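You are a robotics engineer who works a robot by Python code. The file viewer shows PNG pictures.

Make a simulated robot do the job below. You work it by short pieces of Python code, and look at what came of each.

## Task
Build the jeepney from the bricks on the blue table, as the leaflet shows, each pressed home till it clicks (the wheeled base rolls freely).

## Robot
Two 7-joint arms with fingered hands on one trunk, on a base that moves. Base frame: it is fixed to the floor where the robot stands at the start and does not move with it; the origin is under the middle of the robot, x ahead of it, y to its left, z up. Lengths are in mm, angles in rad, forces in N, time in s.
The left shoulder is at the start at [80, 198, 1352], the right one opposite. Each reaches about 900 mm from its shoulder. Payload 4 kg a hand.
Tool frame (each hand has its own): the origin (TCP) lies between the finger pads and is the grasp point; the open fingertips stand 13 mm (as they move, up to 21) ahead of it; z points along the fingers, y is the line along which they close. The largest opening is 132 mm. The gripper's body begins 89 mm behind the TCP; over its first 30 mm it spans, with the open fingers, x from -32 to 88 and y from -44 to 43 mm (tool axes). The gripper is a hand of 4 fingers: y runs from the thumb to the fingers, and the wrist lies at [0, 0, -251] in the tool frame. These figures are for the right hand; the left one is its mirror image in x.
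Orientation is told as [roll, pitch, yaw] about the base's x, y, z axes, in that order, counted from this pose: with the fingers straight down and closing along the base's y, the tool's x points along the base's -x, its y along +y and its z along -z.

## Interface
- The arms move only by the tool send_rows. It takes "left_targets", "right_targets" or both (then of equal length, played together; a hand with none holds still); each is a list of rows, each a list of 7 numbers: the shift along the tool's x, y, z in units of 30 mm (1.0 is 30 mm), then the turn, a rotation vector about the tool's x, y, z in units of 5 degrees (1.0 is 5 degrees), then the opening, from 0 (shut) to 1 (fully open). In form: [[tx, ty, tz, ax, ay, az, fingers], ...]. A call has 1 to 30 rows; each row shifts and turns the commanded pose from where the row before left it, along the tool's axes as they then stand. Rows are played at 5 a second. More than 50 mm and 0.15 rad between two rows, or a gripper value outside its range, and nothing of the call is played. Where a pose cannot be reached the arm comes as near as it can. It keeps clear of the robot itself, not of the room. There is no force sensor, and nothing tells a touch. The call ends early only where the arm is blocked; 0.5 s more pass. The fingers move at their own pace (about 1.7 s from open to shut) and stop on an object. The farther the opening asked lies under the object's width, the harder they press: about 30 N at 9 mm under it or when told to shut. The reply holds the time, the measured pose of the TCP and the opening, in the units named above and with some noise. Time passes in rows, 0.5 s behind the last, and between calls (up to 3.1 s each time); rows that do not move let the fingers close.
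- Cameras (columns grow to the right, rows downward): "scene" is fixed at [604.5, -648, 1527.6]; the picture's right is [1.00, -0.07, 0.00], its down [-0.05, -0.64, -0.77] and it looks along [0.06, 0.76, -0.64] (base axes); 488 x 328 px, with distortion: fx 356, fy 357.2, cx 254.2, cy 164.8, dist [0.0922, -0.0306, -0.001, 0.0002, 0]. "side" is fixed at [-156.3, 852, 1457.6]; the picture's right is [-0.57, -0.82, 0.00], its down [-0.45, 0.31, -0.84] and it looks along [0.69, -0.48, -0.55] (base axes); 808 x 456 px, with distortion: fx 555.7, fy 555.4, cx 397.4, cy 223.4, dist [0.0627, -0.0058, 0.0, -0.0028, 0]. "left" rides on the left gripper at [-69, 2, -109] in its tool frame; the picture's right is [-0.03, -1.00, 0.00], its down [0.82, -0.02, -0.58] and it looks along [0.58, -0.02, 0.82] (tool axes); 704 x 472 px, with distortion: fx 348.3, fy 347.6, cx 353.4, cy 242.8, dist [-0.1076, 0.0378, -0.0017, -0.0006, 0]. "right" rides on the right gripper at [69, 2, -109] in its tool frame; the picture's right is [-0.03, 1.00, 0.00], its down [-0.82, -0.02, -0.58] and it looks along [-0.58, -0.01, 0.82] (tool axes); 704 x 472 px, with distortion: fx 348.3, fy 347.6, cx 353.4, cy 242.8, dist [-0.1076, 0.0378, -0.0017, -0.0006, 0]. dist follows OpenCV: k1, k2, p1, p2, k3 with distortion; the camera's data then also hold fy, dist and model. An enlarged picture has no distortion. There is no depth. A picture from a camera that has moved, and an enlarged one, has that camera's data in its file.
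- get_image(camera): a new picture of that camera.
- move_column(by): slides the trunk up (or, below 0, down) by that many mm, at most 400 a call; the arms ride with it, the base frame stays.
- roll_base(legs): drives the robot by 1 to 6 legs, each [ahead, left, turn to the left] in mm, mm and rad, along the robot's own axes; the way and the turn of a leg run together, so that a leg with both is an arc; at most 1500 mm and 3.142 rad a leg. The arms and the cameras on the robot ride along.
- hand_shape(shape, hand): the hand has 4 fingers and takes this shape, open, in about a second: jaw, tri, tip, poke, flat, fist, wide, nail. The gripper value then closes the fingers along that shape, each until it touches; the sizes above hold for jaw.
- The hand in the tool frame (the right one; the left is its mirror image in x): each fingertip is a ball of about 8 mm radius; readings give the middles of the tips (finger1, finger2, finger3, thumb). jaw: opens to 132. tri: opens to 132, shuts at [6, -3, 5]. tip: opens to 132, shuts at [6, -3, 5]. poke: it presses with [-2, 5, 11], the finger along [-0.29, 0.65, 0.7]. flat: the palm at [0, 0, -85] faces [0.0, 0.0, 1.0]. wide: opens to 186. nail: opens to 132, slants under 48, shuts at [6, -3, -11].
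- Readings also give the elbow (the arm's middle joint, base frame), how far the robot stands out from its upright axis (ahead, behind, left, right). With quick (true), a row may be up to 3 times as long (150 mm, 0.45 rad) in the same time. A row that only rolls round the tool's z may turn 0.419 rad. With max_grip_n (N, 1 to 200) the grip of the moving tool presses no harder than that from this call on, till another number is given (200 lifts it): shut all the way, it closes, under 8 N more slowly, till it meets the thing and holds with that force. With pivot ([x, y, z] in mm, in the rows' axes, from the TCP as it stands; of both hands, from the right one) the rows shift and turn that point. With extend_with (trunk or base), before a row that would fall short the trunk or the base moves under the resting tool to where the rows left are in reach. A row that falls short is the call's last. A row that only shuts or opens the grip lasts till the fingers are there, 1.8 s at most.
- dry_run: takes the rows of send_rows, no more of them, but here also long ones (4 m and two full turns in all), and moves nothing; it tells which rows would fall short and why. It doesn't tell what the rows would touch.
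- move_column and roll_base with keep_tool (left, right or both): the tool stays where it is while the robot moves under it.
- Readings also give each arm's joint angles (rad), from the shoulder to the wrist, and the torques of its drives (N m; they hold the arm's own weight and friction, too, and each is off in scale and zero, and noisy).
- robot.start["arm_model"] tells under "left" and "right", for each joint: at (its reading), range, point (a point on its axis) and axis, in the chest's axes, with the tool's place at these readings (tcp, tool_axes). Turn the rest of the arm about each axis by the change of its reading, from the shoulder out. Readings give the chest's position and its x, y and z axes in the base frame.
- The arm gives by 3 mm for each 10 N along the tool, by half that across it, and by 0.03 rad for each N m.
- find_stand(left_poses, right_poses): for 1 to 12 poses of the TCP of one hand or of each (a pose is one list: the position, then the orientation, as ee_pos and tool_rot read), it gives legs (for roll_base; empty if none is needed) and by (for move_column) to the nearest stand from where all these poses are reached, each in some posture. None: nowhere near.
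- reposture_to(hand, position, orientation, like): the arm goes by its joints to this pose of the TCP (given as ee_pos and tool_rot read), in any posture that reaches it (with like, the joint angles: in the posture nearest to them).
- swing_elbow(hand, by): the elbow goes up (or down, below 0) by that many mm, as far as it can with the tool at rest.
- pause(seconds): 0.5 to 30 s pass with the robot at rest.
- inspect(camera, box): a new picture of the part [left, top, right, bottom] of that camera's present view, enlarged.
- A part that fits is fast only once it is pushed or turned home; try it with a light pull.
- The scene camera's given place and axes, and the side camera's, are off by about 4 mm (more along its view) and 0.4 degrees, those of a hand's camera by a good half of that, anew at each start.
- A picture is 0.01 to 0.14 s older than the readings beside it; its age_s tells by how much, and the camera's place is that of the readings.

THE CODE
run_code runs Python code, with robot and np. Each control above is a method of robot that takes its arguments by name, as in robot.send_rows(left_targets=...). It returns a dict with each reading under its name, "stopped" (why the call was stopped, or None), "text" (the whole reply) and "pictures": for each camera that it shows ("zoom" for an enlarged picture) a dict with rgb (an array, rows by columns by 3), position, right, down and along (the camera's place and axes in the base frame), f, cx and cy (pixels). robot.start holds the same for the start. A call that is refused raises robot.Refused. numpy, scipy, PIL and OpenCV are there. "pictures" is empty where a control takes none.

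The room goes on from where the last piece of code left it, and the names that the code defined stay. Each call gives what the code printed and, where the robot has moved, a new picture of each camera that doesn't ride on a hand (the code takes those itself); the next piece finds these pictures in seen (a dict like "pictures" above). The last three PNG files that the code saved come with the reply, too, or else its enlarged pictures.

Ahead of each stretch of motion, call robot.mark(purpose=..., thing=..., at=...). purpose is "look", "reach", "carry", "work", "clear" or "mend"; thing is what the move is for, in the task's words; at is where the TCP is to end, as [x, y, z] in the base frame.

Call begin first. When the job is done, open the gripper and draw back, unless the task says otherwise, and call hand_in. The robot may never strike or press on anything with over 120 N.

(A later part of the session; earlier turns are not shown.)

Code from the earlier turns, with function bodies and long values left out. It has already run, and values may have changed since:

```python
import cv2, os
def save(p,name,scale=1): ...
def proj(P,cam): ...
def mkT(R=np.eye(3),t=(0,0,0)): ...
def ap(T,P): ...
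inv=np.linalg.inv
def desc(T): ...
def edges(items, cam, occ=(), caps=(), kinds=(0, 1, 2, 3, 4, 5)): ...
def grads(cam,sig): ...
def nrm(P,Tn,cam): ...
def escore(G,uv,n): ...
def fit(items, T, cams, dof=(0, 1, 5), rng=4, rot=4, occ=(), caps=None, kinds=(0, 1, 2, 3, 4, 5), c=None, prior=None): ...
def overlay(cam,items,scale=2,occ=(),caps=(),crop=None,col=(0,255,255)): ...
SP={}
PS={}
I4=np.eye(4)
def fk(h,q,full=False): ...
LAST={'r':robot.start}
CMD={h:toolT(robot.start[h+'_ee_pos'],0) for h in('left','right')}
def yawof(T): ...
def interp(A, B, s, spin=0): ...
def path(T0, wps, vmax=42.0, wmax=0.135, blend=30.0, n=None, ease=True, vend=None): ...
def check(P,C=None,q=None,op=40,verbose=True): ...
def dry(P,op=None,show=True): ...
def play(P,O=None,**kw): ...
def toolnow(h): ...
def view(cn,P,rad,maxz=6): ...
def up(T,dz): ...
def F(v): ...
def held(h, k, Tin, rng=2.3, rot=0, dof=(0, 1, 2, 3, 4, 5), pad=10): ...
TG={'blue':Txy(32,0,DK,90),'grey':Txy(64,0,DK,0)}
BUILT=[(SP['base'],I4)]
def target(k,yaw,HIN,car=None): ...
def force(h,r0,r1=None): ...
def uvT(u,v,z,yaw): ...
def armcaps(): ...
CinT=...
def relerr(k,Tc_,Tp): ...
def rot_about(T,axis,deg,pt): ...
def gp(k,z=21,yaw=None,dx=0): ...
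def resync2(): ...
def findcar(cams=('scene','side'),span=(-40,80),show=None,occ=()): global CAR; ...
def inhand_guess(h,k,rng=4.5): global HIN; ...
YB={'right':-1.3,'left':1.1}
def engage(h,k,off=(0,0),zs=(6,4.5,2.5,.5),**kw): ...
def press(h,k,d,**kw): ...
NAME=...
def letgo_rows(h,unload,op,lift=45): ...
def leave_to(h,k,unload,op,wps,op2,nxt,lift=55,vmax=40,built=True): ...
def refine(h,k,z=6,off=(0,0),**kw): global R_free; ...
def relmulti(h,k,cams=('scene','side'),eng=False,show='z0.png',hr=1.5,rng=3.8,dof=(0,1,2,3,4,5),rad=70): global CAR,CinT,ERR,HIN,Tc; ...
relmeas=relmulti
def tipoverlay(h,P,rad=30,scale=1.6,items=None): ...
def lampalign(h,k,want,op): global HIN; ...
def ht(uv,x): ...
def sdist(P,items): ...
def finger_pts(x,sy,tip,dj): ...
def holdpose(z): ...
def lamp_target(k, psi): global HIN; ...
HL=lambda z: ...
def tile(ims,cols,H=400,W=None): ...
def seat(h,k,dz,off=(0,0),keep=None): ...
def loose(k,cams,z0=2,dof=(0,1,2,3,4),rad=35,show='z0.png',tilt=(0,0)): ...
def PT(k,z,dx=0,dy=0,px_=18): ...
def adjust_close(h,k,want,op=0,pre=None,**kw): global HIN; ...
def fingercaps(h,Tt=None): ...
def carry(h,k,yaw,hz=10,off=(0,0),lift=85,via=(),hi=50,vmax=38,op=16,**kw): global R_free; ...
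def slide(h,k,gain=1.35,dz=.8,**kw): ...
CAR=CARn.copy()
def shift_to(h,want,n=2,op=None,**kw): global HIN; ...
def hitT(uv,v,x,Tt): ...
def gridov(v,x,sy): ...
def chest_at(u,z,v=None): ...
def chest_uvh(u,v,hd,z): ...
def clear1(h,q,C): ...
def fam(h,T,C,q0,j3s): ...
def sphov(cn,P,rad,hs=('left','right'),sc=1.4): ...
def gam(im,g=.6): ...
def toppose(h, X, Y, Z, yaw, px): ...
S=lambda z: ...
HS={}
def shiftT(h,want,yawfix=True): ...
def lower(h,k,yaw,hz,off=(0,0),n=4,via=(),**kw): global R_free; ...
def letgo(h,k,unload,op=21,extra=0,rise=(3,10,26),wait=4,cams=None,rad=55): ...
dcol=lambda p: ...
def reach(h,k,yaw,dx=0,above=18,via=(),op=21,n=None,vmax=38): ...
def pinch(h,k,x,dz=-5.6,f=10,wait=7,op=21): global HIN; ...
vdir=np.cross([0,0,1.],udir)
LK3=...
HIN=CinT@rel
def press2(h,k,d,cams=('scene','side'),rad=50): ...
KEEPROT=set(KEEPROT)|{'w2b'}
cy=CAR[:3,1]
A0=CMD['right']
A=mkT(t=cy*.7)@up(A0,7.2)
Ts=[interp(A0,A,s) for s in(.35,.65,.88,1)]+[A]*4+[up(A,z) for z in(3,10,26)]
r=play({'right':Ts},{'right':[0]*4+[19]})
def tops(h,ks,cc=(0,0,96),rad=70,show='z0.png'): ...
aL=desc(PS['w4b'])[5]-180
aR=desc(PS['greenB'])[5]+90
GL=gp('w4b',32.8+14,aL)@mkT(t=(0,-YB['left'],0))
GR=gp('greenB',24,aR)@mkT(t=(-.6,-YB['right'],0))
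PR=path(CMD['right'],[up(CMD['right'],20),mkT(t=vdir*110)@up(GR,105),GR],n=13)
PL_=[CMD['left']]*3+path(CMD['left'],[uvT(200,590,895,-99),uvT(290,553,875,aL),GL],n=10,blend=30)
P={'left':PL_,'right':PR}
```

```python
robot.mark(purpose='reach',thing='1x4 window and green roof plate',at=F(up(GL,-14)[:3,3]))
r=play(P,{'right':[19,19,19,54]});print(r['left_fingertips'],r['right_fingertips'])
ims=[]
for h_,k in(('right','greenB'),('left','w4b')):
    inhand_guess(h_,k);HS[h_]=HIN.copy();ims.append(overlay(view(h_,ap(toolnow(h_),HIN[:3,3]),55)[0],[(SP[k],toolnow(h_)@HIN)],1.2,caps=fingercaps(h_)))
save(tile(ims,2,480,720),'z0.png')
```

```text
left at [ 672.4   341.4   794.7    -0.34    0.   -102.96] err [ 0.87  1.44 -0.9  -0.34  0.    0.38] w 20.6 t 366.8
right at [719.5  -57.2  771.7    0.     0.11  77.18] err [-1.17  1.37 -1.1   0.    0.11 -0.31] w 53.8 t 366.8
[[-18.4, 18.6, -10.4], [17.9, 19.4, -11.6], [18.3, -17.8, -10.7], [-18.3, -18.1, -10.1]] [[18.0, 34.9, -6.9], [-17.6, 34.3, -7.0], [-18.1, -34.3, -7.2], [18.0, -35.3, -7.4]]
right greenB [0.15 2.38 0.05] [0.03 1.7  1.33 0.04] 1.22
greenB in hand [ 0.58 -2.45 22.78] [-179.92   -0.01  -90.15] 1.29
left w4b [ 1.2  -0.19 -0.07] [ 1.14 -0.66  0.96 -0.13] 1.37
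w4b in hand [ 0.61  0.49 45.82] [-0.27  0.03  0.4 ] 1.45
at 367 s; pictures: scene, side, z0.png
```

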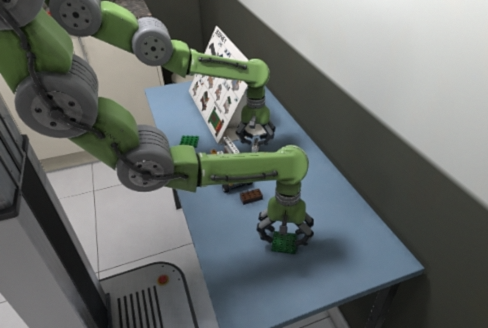

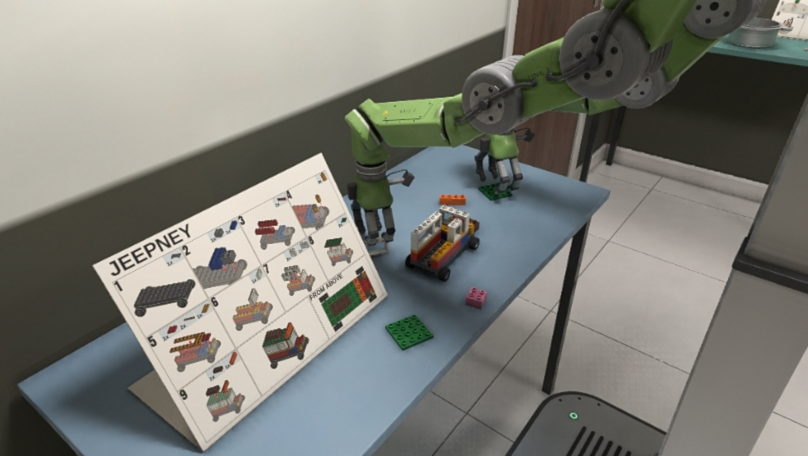

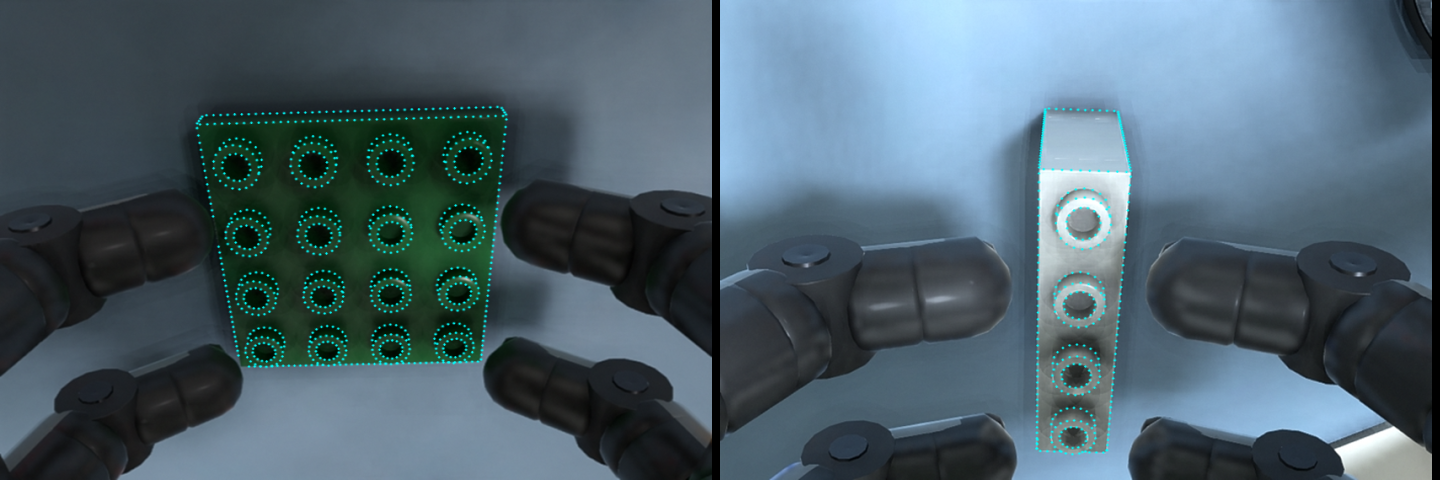

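```python
pinch('left','w4b',0,dz=-5.7,f=8,wait=8)
G0=target('w4b',-69,HIN);cx=CAR[:3,0];cy=CAR[:3,1];A=CMD['left']
PL_=[up(A,2.5),up(A,9)]+path(up(A,9),[up(A,116),mkT(t=-14*cx)@up(G0,60),mkT(t=-9*cx)@up(G0,30),mkT(t=-3.2*cx)@up(G0,12)],n=13,blend=18)
P={'left':PL_};q=check(P,op=30)
print([tuple(ap(inv(CAR),ap(T,HIN[:3,3])).round().astype(int).tolist()) for T in PL_],[round(yawof(T)) for T in PL_])
```

```text
left at [ 672.6   341.1   782.1    -0.4    -0.06 -103.59] err [ 1.52  0.4  -0.38 -0.4  -0.06  0.15] w 10.7 t 370.7
[[-16.8, 11.4, -11.7], [18.1, 11.8, -11.8], [18.3, -12.2, -10.8], [-17.7, -13.6, -12.6]]
w4b in hand [ 0.91  0.84 32.83] [-0.68  0.21  1.24] 1.48
{'leaf': 43.09, 'wall': 187.9, 'arms': 224.74, 'ik': 0.02, 'j7': 0.87} {'left': array([-0.2 , -0.57,  1.17,  0.88,  0.57, -1.8 ,  0.85])}
[(-76, 129, 3), (-76, 129, 10), (-76, 129, 25), (-76, 129, 54), (-76, 129, 84), (-75, 125, 112), (-73, 102, 117), (-71, 79, 117), (-69, 56, 117), (-67, 34, 117), (-65, 11, 117), (-63, -12, 117), (-59, -24, 97), (-54, -24, 78), (-51, -24, 70)] [-104, -104, -104, -104, -104, -103, -97, -92, -86, -81, -76, -70, -67, -67, -67]
at 371 s; pictures: scene, side, z0.png
```

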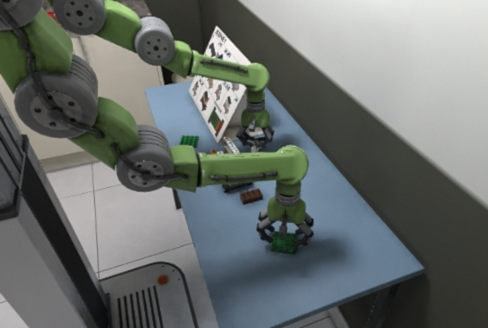

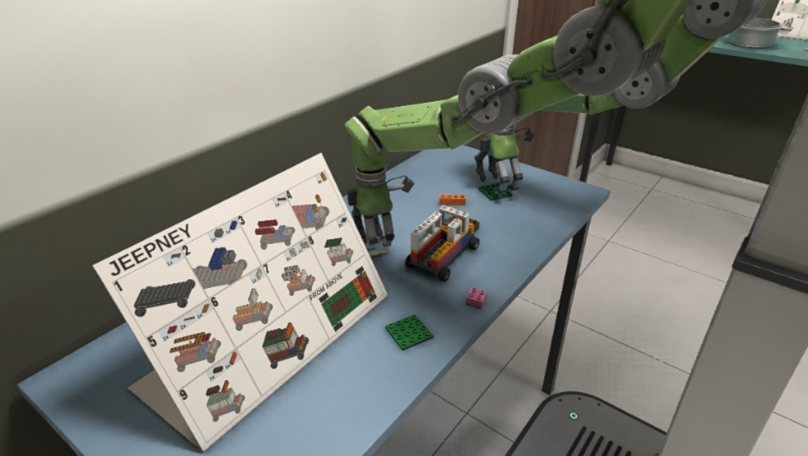

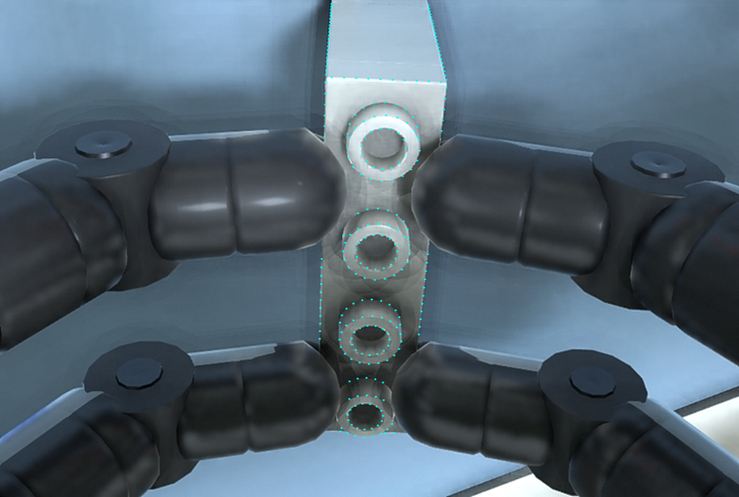

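```python
if dry(P):
    robot.mark(purpose='carry',thing=NAME['w4b'],at=F(G0[:3,3]))
    R_free=play(P);relmeas('left','w4b',hr=2.3,**LK3);rel=loose('w4b',('scene','side'),z0=ERR[2],rad=50,show='z1.png')
```

```text
DRY: every row is in reach
left at [538.2  260.9  849.4   -0.74  -0.06 -67.09] err [-0.3  -0.78 -1.9  -0.06  0.14  0.16] w 10.5 t 374.2
hand only [-1.31 -0.14 10.95  1.02  0.06  0.03] 
all cams  [-1.7  -0.09 10.44  1.11  0.11 -0.01] 1.62 car scores 1.26 - 1.17 HIN [ 1.36  1.52 33.71] car [579.76 223.51 -68.56]
side 1.17; w4b [ 0.15  0.83  9.11  0.86 -0.07 -0.  ] 1.52
at 374 s; pictures: scene, side, z0.png, z1.png
```

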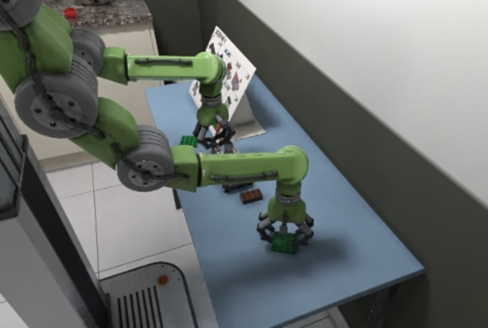

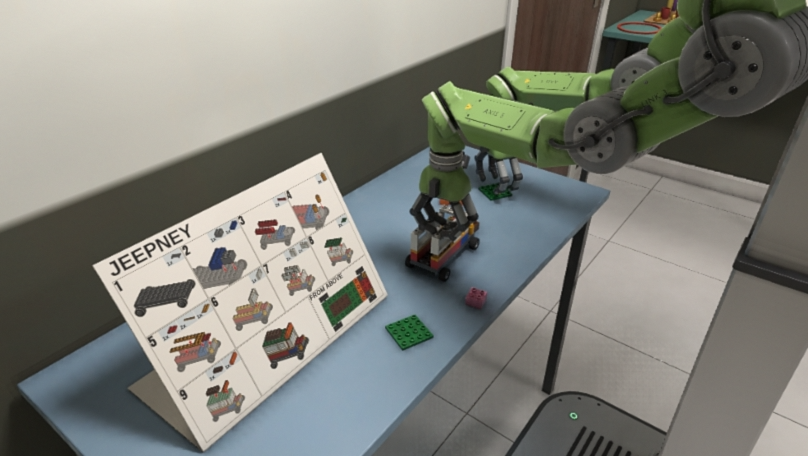

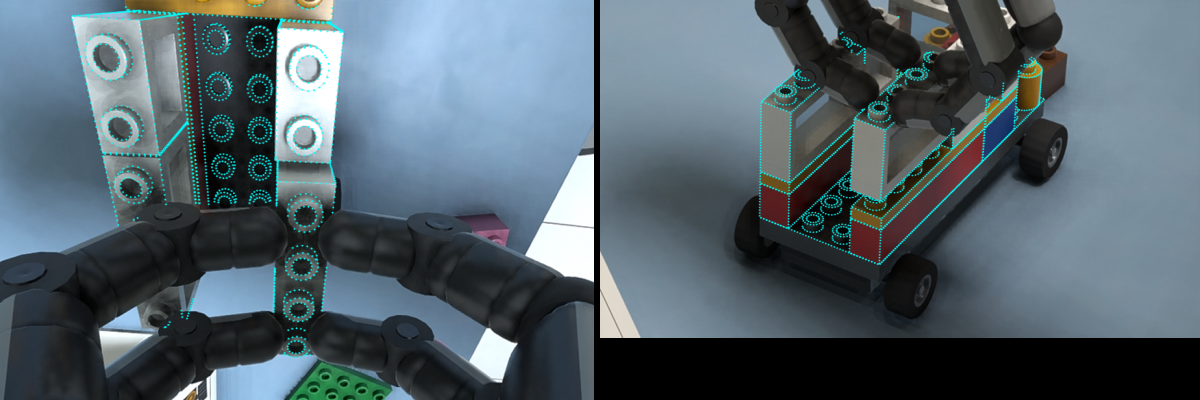

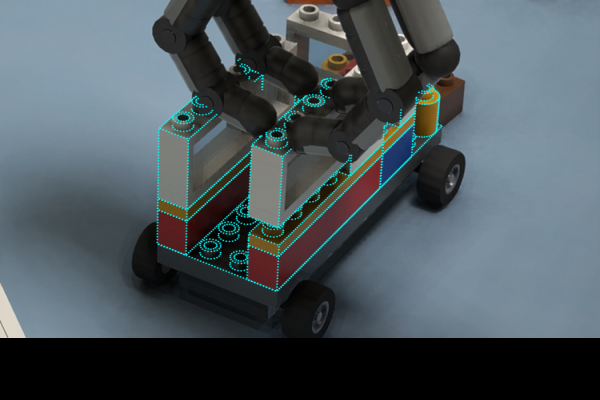

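```python
KEEPROT=set(KEEPROT)|{'w4b'}
refine('left','w4b',5.7,off=(-.65,.1),**LK3)
```

```text
left at [539.6  261.4  845.4   -0.74  -0.17 -67.21] err [ 0.54  0.63 -1.16 -0.06  0.03  0.04] w 9.7 t 374.9
hand only [ 0.04  0.77  6.13  1.14 -0.18 -0.03] 
all cams  [-0.49 -1.43  5.51 -1.94 -0.04 -0.16] 1.58 car scores 1.26 - 1.21 HIN [ 1.18 -0.33 33.91] car [579.76 223.53 -68.56]
at 375 s; pictures: scene, side, z0.png
```

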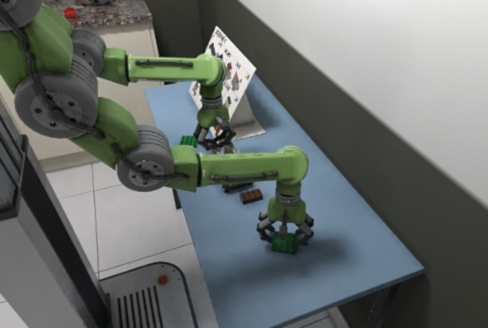

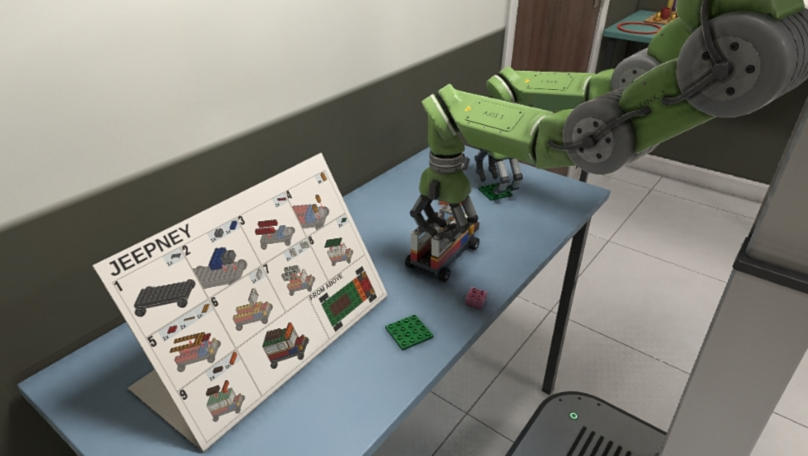

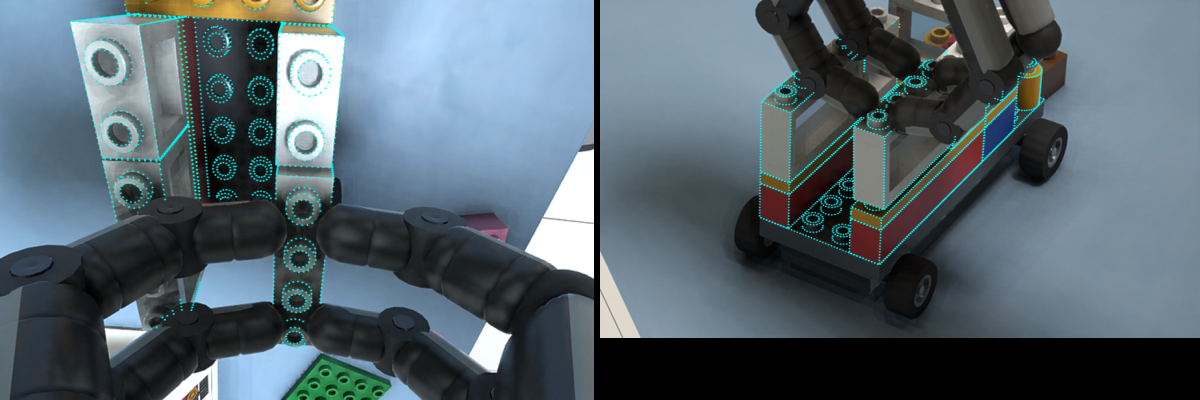

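```python
v,_=view('side',ap(CAR,[-70,-24,76]),10);caps=armcaps()
Ti,si=fit(BUILT,CAR,[v],dof=(0,1),rng=0,caps=[caps],occ=[(SP['w4b'],CAR@inv(CinT)@HIN)])
rel=inv(CinT)@HIN;top=ap(rel,[0,0,38.4]);ims=[]
for a in(-1,0,1.5,3):
    Rr=rot_about(rel,[1,0,0],a,top);P_,Tn,K=edges([(SP['w4b'],Ti@Rr)],v,[(sp,Ti@Tr) for sp,Tr in BUILT],caps)
    print(a,relerr('w4b',I4,Rr),escore(grads(v,1.),proj(P_,v)[None],nrm(P_,Tn,v)).mean().round(3))
    if a in(0,3):
        im=cv2.resize(gam(v['rgb'],.7),None,fx=3,fy=3,interpolation=cv2.INTER_CUBIC)
        for u,w in (proj(P_,v)[::2]+.5)*3-.5: cv2.circle(im,(int(round(u)),int(round(w))),1,(0,255,255),-1)
        u,w=(proj(ap(CAR,np.array([[-70,-24,76.]])),v)[0]*3).astype(int);ims.append(im[max(0,w-380):w+380,u-330:u+330])
save(tile(ims,2,760,660),'z0.png');print(LAST['r']['left_fingertips'])
```

```text
-1 [-0.49 -2.09  5.53 -2.94 -0.04 -0.16] 1.33
0 [-0.49 -1.43  5.51 -1.94 -0.04 -0.16] 1.476
1.5 [-0.49 -0.42  5.49 -0.44 -0.04 -0.16] 1.243
3 [-0.49  0.58  5.49  1.06 -0.04 -0.16] 0.862
[[-18.2, 11.8, -11.8], [18.3, 11.6, -11.5], [19.0, -11.5, -10.7], [-17.7, -12.6, -11.9]]
at 375 s; pictures: z0.png
```

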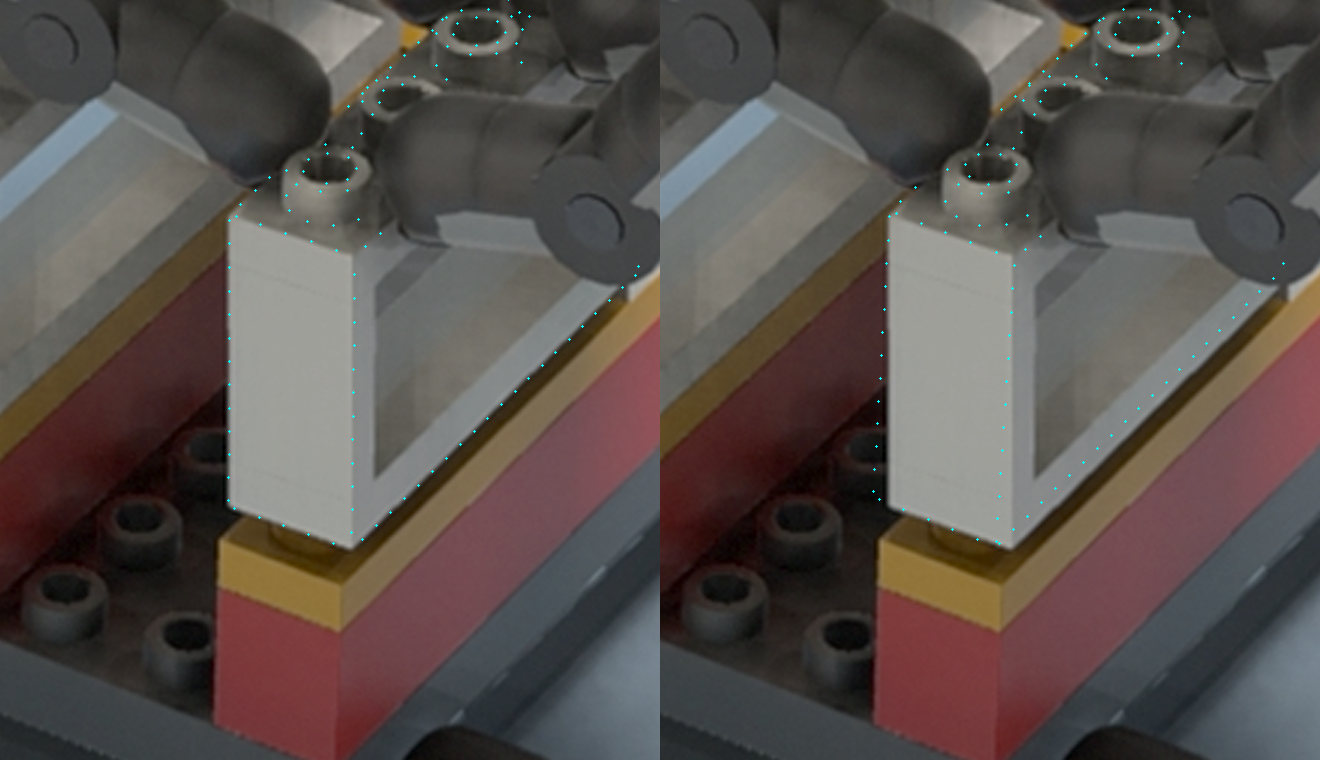

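```python
KEEPROT=set(KEEPROT)-{'w4b'}
refine('left','w4b',5.5,off=(-.45,.15),**LK3)
```

```text
left at [539.8  261.   845.7    0.92   0.11 -67.38] err [ 0.31  0.13 -0.86 -0.33  0.32 -0.28] w 9.6 t 375.8
hand only [ 0.4  -0.68  6.44 -0.5   0.03 -0.13] 
all cams  [-0.31 -0.21  5.78  0.16  0.36 -0.22] 1.54 car scores 1.27 - 1.15 HIN [ 1.38 -0.14 34.06] car [579.74 223.54 -68.58]
at 376 s; pictures: scene, side, z0.png
```

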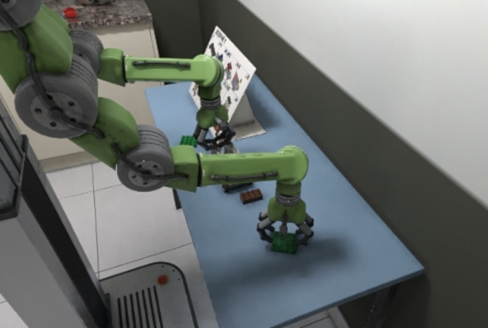

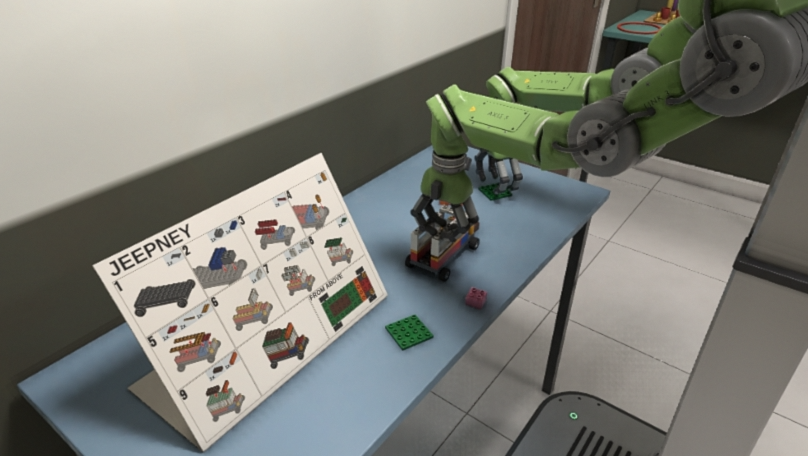

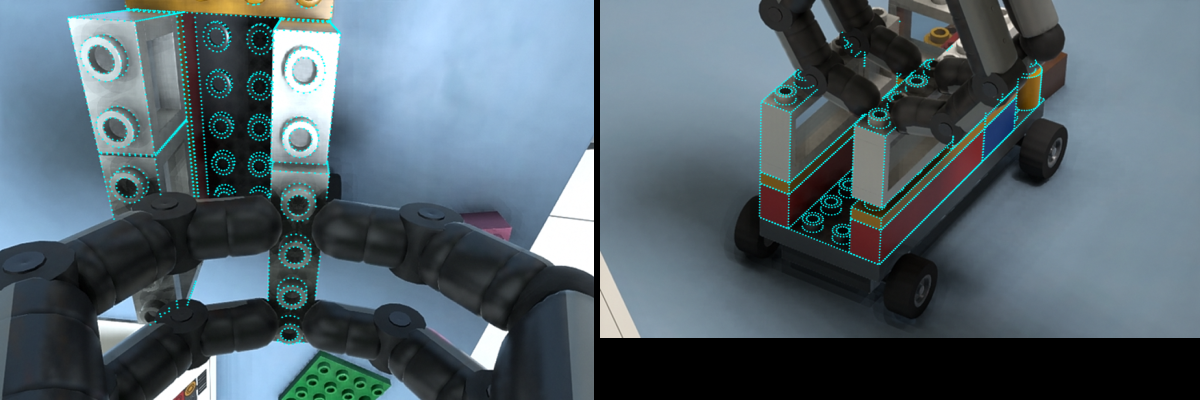

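```python
KEEPROT=set(KEEPROT)|{'w4b'}
r=engage('left','w4b',off=(-.2,.05),zs=(4.8,3.6,2.4),**LK3)
```

```text
left at [540.8  260.4  842.9    0.92   0.   -67.38] err [ 1.01 -0.46 -0.28 -0.33  0.2  -0.28] w 9.6 t 376.6
hand only [0.41 1.56 4.73 2.33 0.08 0.05] 
all cams  [-0.55 -0.18  3.76 -0.12  0.5   0.12] 1.57 car scores 1.28 - 1.09 HIN [ 1.43 -0.13 34.01] car [579.62 223.72 -68.6 ]
F [ 2.73  1.75 -4.19]
at 377 s; pictures: scene, side, z0.png
```

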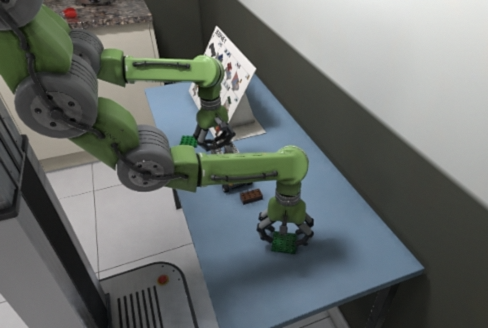

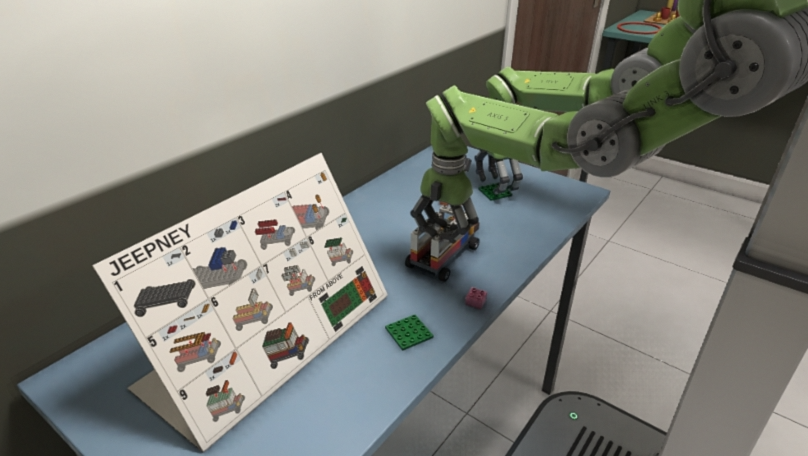

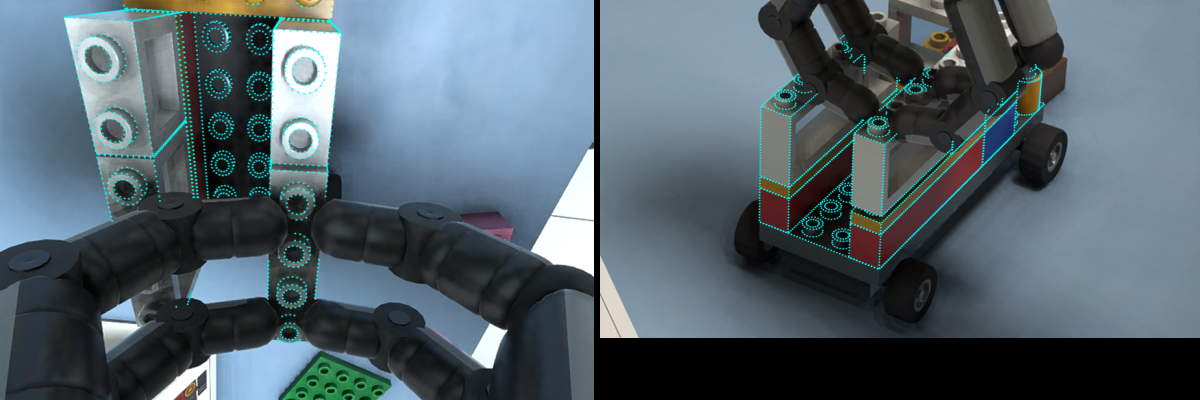

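```python
A=CMD['left'];r=play({'left':[mkT(t=.2*CAR[:3,0])@up(A,-2.5)]});relmeas('left','w4b',**LK3);print(force('left',R_free))
v,_=view('side',ap(CAR,[-70,-24,66]),10);u,w=proj(ap(CAR,np.array([[-70,-24,66.]])),v)[0].astype(int)
save(tile([cv2.resize(gam(v['rgb'],.7)[w-80:w+80,u-120:u+120],None,fx=3,fy=3,interpolation=cv2.INTER_CUBIC),gam(view('left',ap(CAR,[-16,-24,96]),14)[0]['rgb'],1.3)],2,480,720),'z1.png')
```

```text
left at [541.3  260.   843.4    1.03   0.   -67.38] err [ 1.44 -0.67  2.72 -0.22  0.2  -0.28] w 10.3 t 377.0
hand only [0.03 1.09 3.9  0.91 0.08 0.01] 
all cams  [-0.49 -0.18  3.35 -0.9   0.3   0.02] 1.61 car scores 1.28 - 1.12 HIN [ 1.31 -0.67 33.6 ] car [579.73 223.41 -68.6 ]
[ 2.86  2.07 -9.19]
at 377 s; pictures: scene, side, z0.png, z1.png
```

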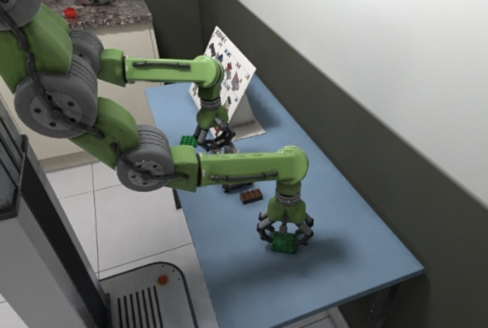

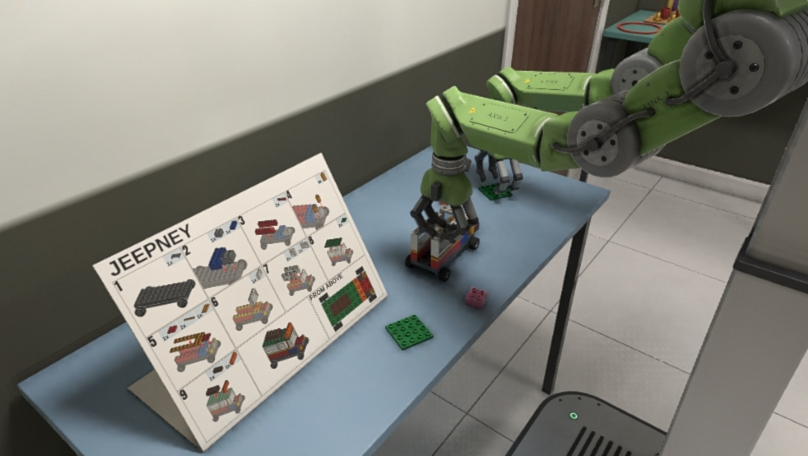

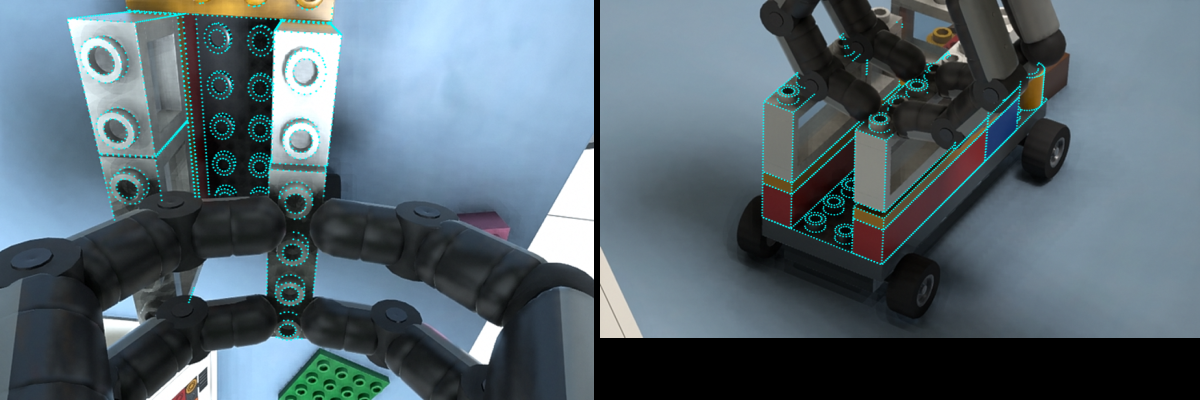

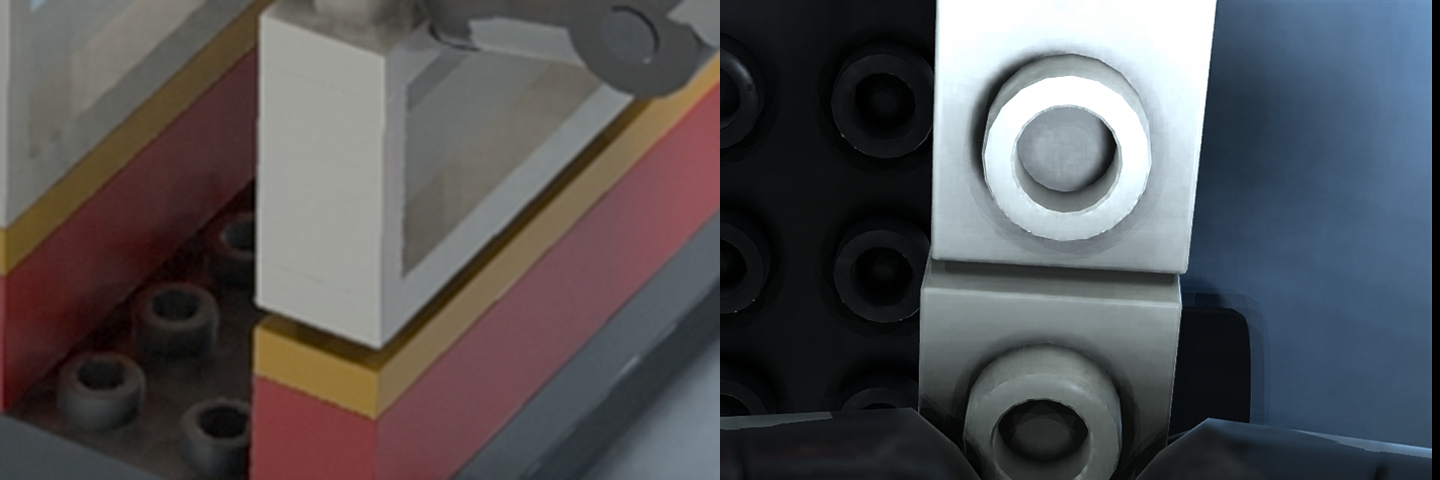

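```python
A=CMD['left'];cy=CAR[:3,1]
r=play({'left':[mkT(t=-cy*y)@up(A,-z) for z,y in((2.5,.9),(5,1.5),(7.5,2.1),(10.5,2.7))]})
relmeas('left','w4b',eng=True,**LK3);print('F',force('left',R_free),r['left_fingertips'])
save(gam(view('left',ap(CAR,[-16,-24,96]),14)[0]['rgb'],1.3),'z1.png')
```

```text
left at [541.7  259.7  839.8    1.43  -0.23 -67.32] err [ 4.35  0.01  9.62  0.18 -0.03 -0.22] w 11.9 t 378.1
hand only [ 0.48 -2.29  1.   -2.95 -0.31  0.3 ] 
all cams  [-0.45 -0.07  0.19  0.15  0.26  0.14] 1.52 car scores 1.27 - 1.06 HIN [ 1.37 -0.29 32.64] car [580.16 222.34 -68.58]
F [  2.09   0.4  -19.2 ] [[-17.8, 10.4, -14.0], [18.3, 12.2, -11.7], [18.3, -11.6, -13.6], [-17.9, -12.7, -13.4]]
at 378 s; pictures: scene, side, z0.png, z1.png
```

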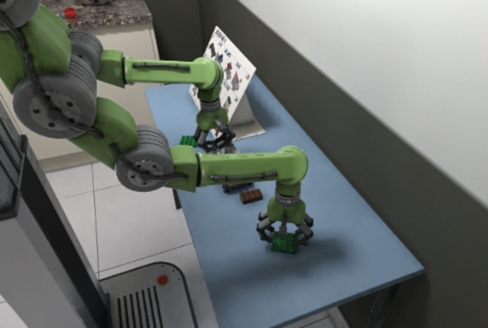

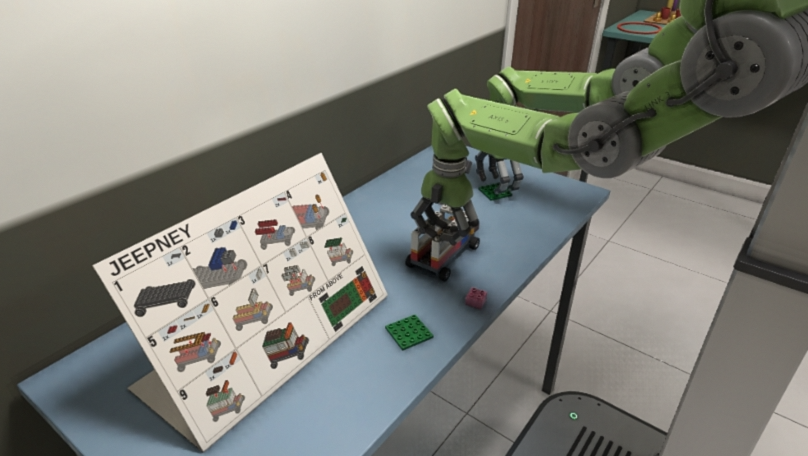

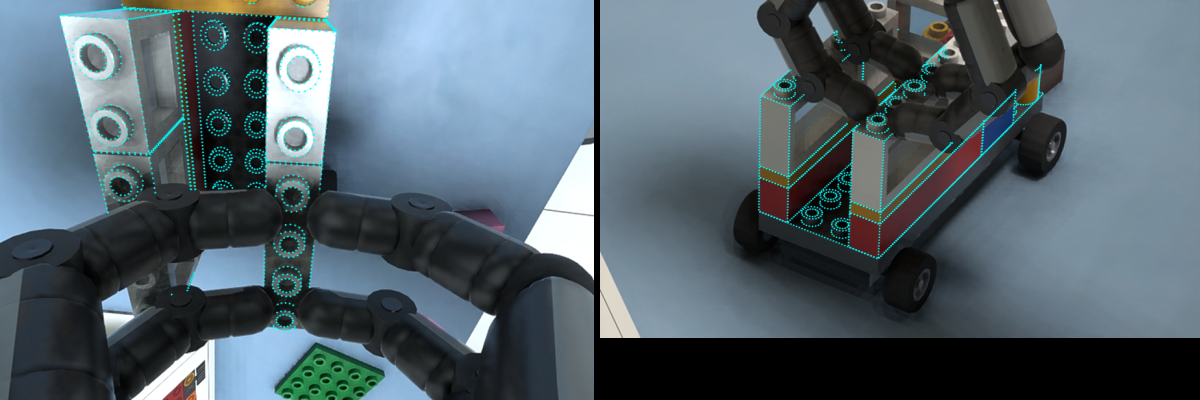

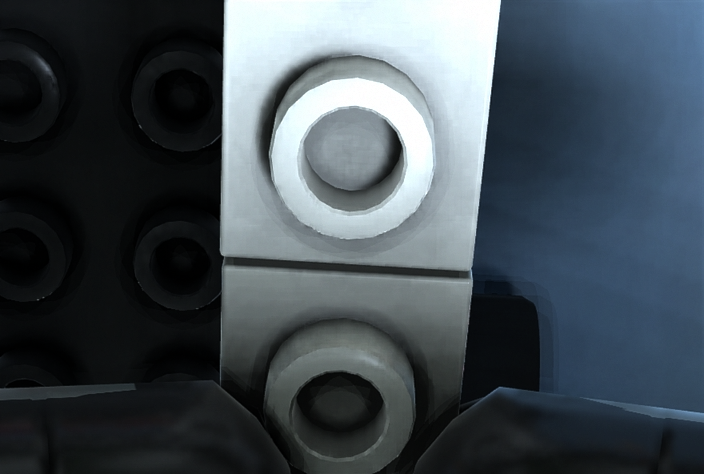

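```python
A0=CMD['left'];A=mkT(t=cy*2.3)@up(A0,11.3)
Ts=[interp(A0,A,s) for s in(.35,.65,.88,1)]+[A]*4+[up(A,z) for z in(3,10,26)]
robot.mark(purpose='clear',thing=NAME['w4b'],at=F(Ts[-1][:3,3]))
r=play({'left':Ts},{'left':[0]*4+[19]});print(r['left_fingertips'])
BUILT.append((SP['w4b'],TG['w4b']));findcar(span=(-12,12));rel=loose('w4b',('side','left'),z0=.3,rad=55,show=None)
tops('left',('w2a','w2b','w4c','w4b'),cc=(-25,0,96))
v,_=view('side',ap(CAR,[-50,-24,66]),10);u,w=proj(ap(CAR,np.array([[-50,-24,66.]])),v)[0].astype(int)
save(cv2.resize(gam(v['rgb'],.7)[w-130:w+130,u-200:u+200],None,fx=2.6,fy=2.6,interpolation=cv2.INTER_CUBIC),'z1.png')
```

```text
left at [540.6  260.8  868.1    0.97   0.   -67.27] err [ 1.11  0.27  0.62 -0.28  0.2  -0.17] w 17.8 t 381.4
[[-18.5, 16.4, -11.3], [17.9, 16.9, -10.8], [18.0, -16.8, -11.5], [-17.5, -17.1, -11.5]]
[[ 1.18 -2.    0.  ]
 [ 0.96  0.    0.  ]
 [ 0.7  -9.    0.  ]]
car [579.42 223.94 -68.43] moved [ 0.24 -0.1   0.16] 1.26
side 1.29; left 1.22; w4b [-0.13 -0.21  0.19 -0.6  -0.05 -0.  ] 1.42
w2a [-0.05 -0.17] 1.68
w2b [0.06 0.18] 1.89
w4c [-0.41 -0.08] 1.31
w4b [-0.18 -0.06] 1.61
at 381 s; pictures: scene, side, z0.png, z1.png
```

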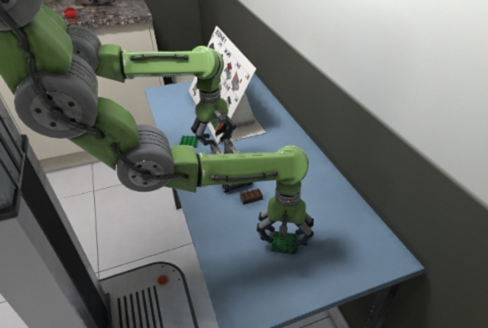

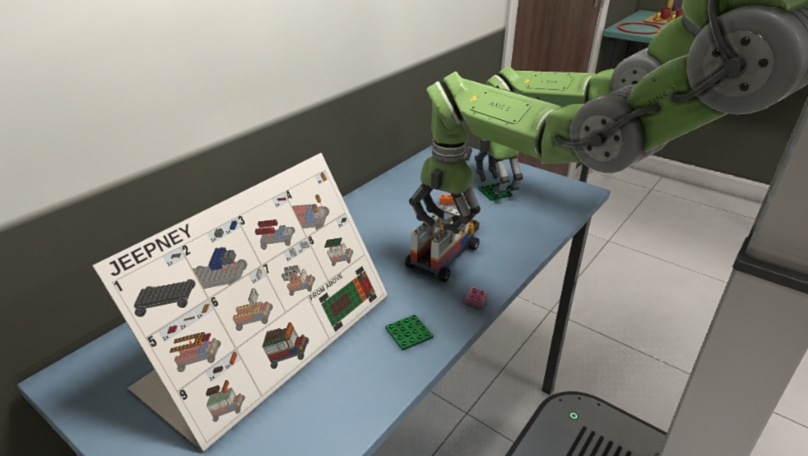

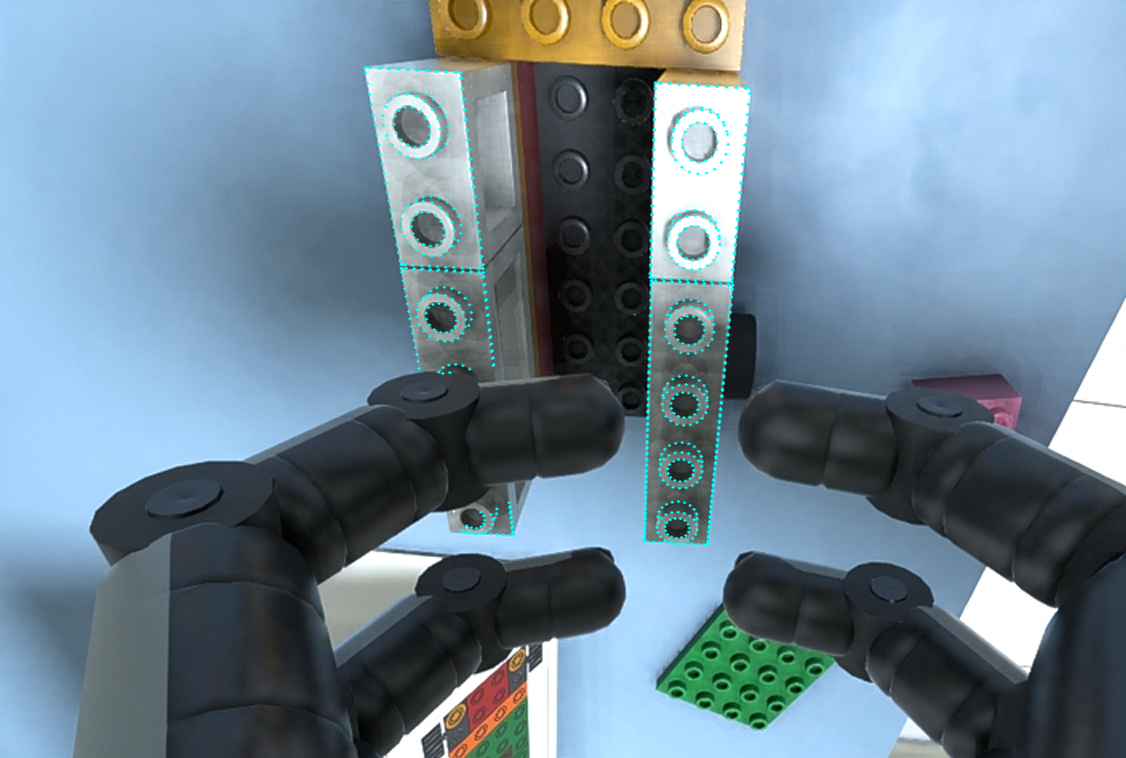

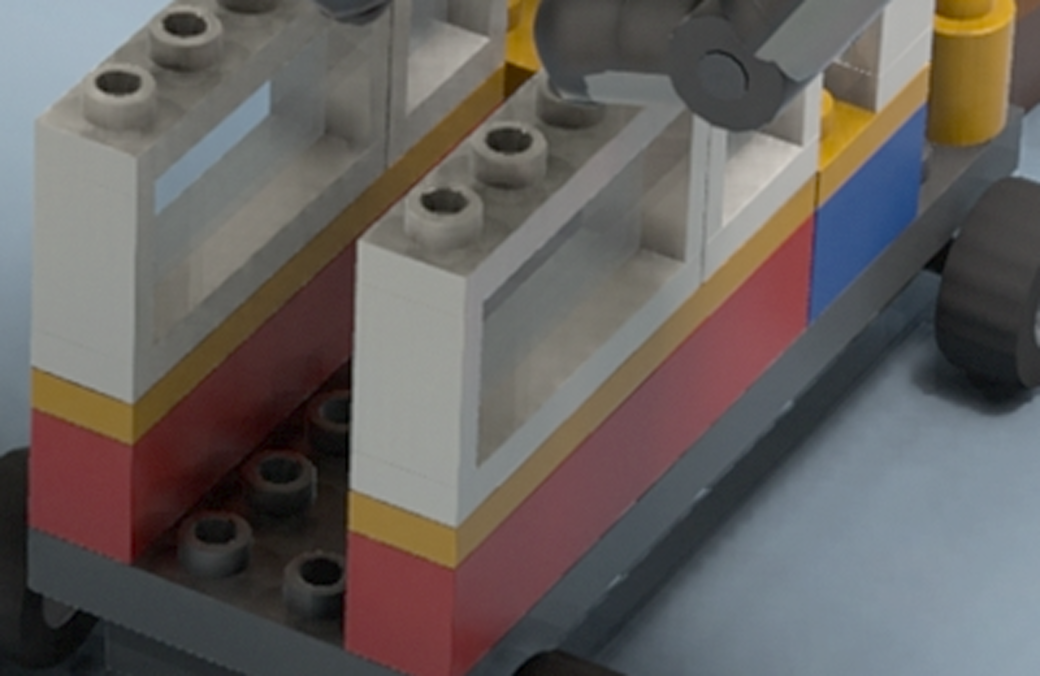

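```python
aL=desc(PS['greenA'])[5]-90
GL=gp('greenA',24,aL)@mkT(t=(0,-YB['left'],0))
PL_=path(CMD['left'],[up(CMD['left'],14),mkT(t=-vdir*55)@up(GL,100),GL],n=10,blend=30)
GR=shiftT('right',(.6,0,13.5));PR=[CMD['right']]*6+[interp(CMD['right'],GR,s) for s in(.2,.6,.9,1)]
P={'left':PL_,'right':PR};q=check(P,op=60);_,pp,_=fk('left',q['left'],True);print(dcol(pp[2]),dcol(pp[3]))
print([tuple(ap(inv(CAR),T[:3,3]).round().astype(int).tolist()) for T in PL_])
if dry(P) and dcol(pp[2])>95:
    robot.mark(purpose='reach',thing='green 4x4 roof plates',at=F(up(GR,-5)[:3,3]))
    r=play(P,{'left':[19,19,54]});print(r['left_fingertips'],r['right_fingertips'])
    inhand_guess('left','greenA');HS['left']=HIN.copy()
    HS['right'],im=held('right','greenB',HS['right'],dof=(0,1,2,5))
    save(tipoverlay('right',ap(toolnow('right'),[0,0,5]),50,1.3,[(SP['greenB'],toolnow('right')@HS['right'])]),'z1.png')
```

```text
{'leaf': 43.57, 'wall': 254.74, 'arms': 221.91, 'ik': 0.02, 'j7': 0.87} {'left': array([ 0.39, -0.53,  0.89,  0.97,  0.47, -1.58, -0.32]), 'right': array([ 0.08,  0.12,  0.24,  1.01,  2.65,  1.64, -0.05])}
113.47552114543197 198.86689306627542
[(-53, -25, 132), (-80, -34, 131), (-106, -44, 129), (-133, -53, 127), (-161, -62, 124), (-186, -67, 106), (-202, -66, 79), (-217, -65, 51), (-227, -65, 32), (-232, -64, 24)]
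DRY: every row is in reach
left at [433.7  417.1  772.1    0.06   0.17 -95.17] err [-0.49  1.   -0.7   0.06  0.17  0.14] w 53.6 t 384.2
right at [722.9  -58.1  762.6    0.     0.11  77.18] err [ 1.1   0.7  -0.91  0.    0.11 -0.46] w 53.8 t 384.2
[[-17.4, 34.9, -7.1], [18.8, 34.6, -6.8], [17.8, -35.0, -7.5], [-17.3, -34.8, -5.7]] [[18.0, 34.9, -6.9], [-17.6, 34.3, -7.0], [-18.1, -34.3, -7.2], [18.0, -35.3, -7.4]]
left greenA [0.91 1.53 0.07] [0.86 0.4  1.88 0.08] 1.38
greenA in hand [ 0.24  2.59 22.07] [179.71  -0.01  90.15] 1.43
greenB in hand [ 1.2  -0.23 13.63] [-179.92   -0.    -90.2 ] 1.32
at 384 s; pictures: scene, side, z0.png, z1.png
```

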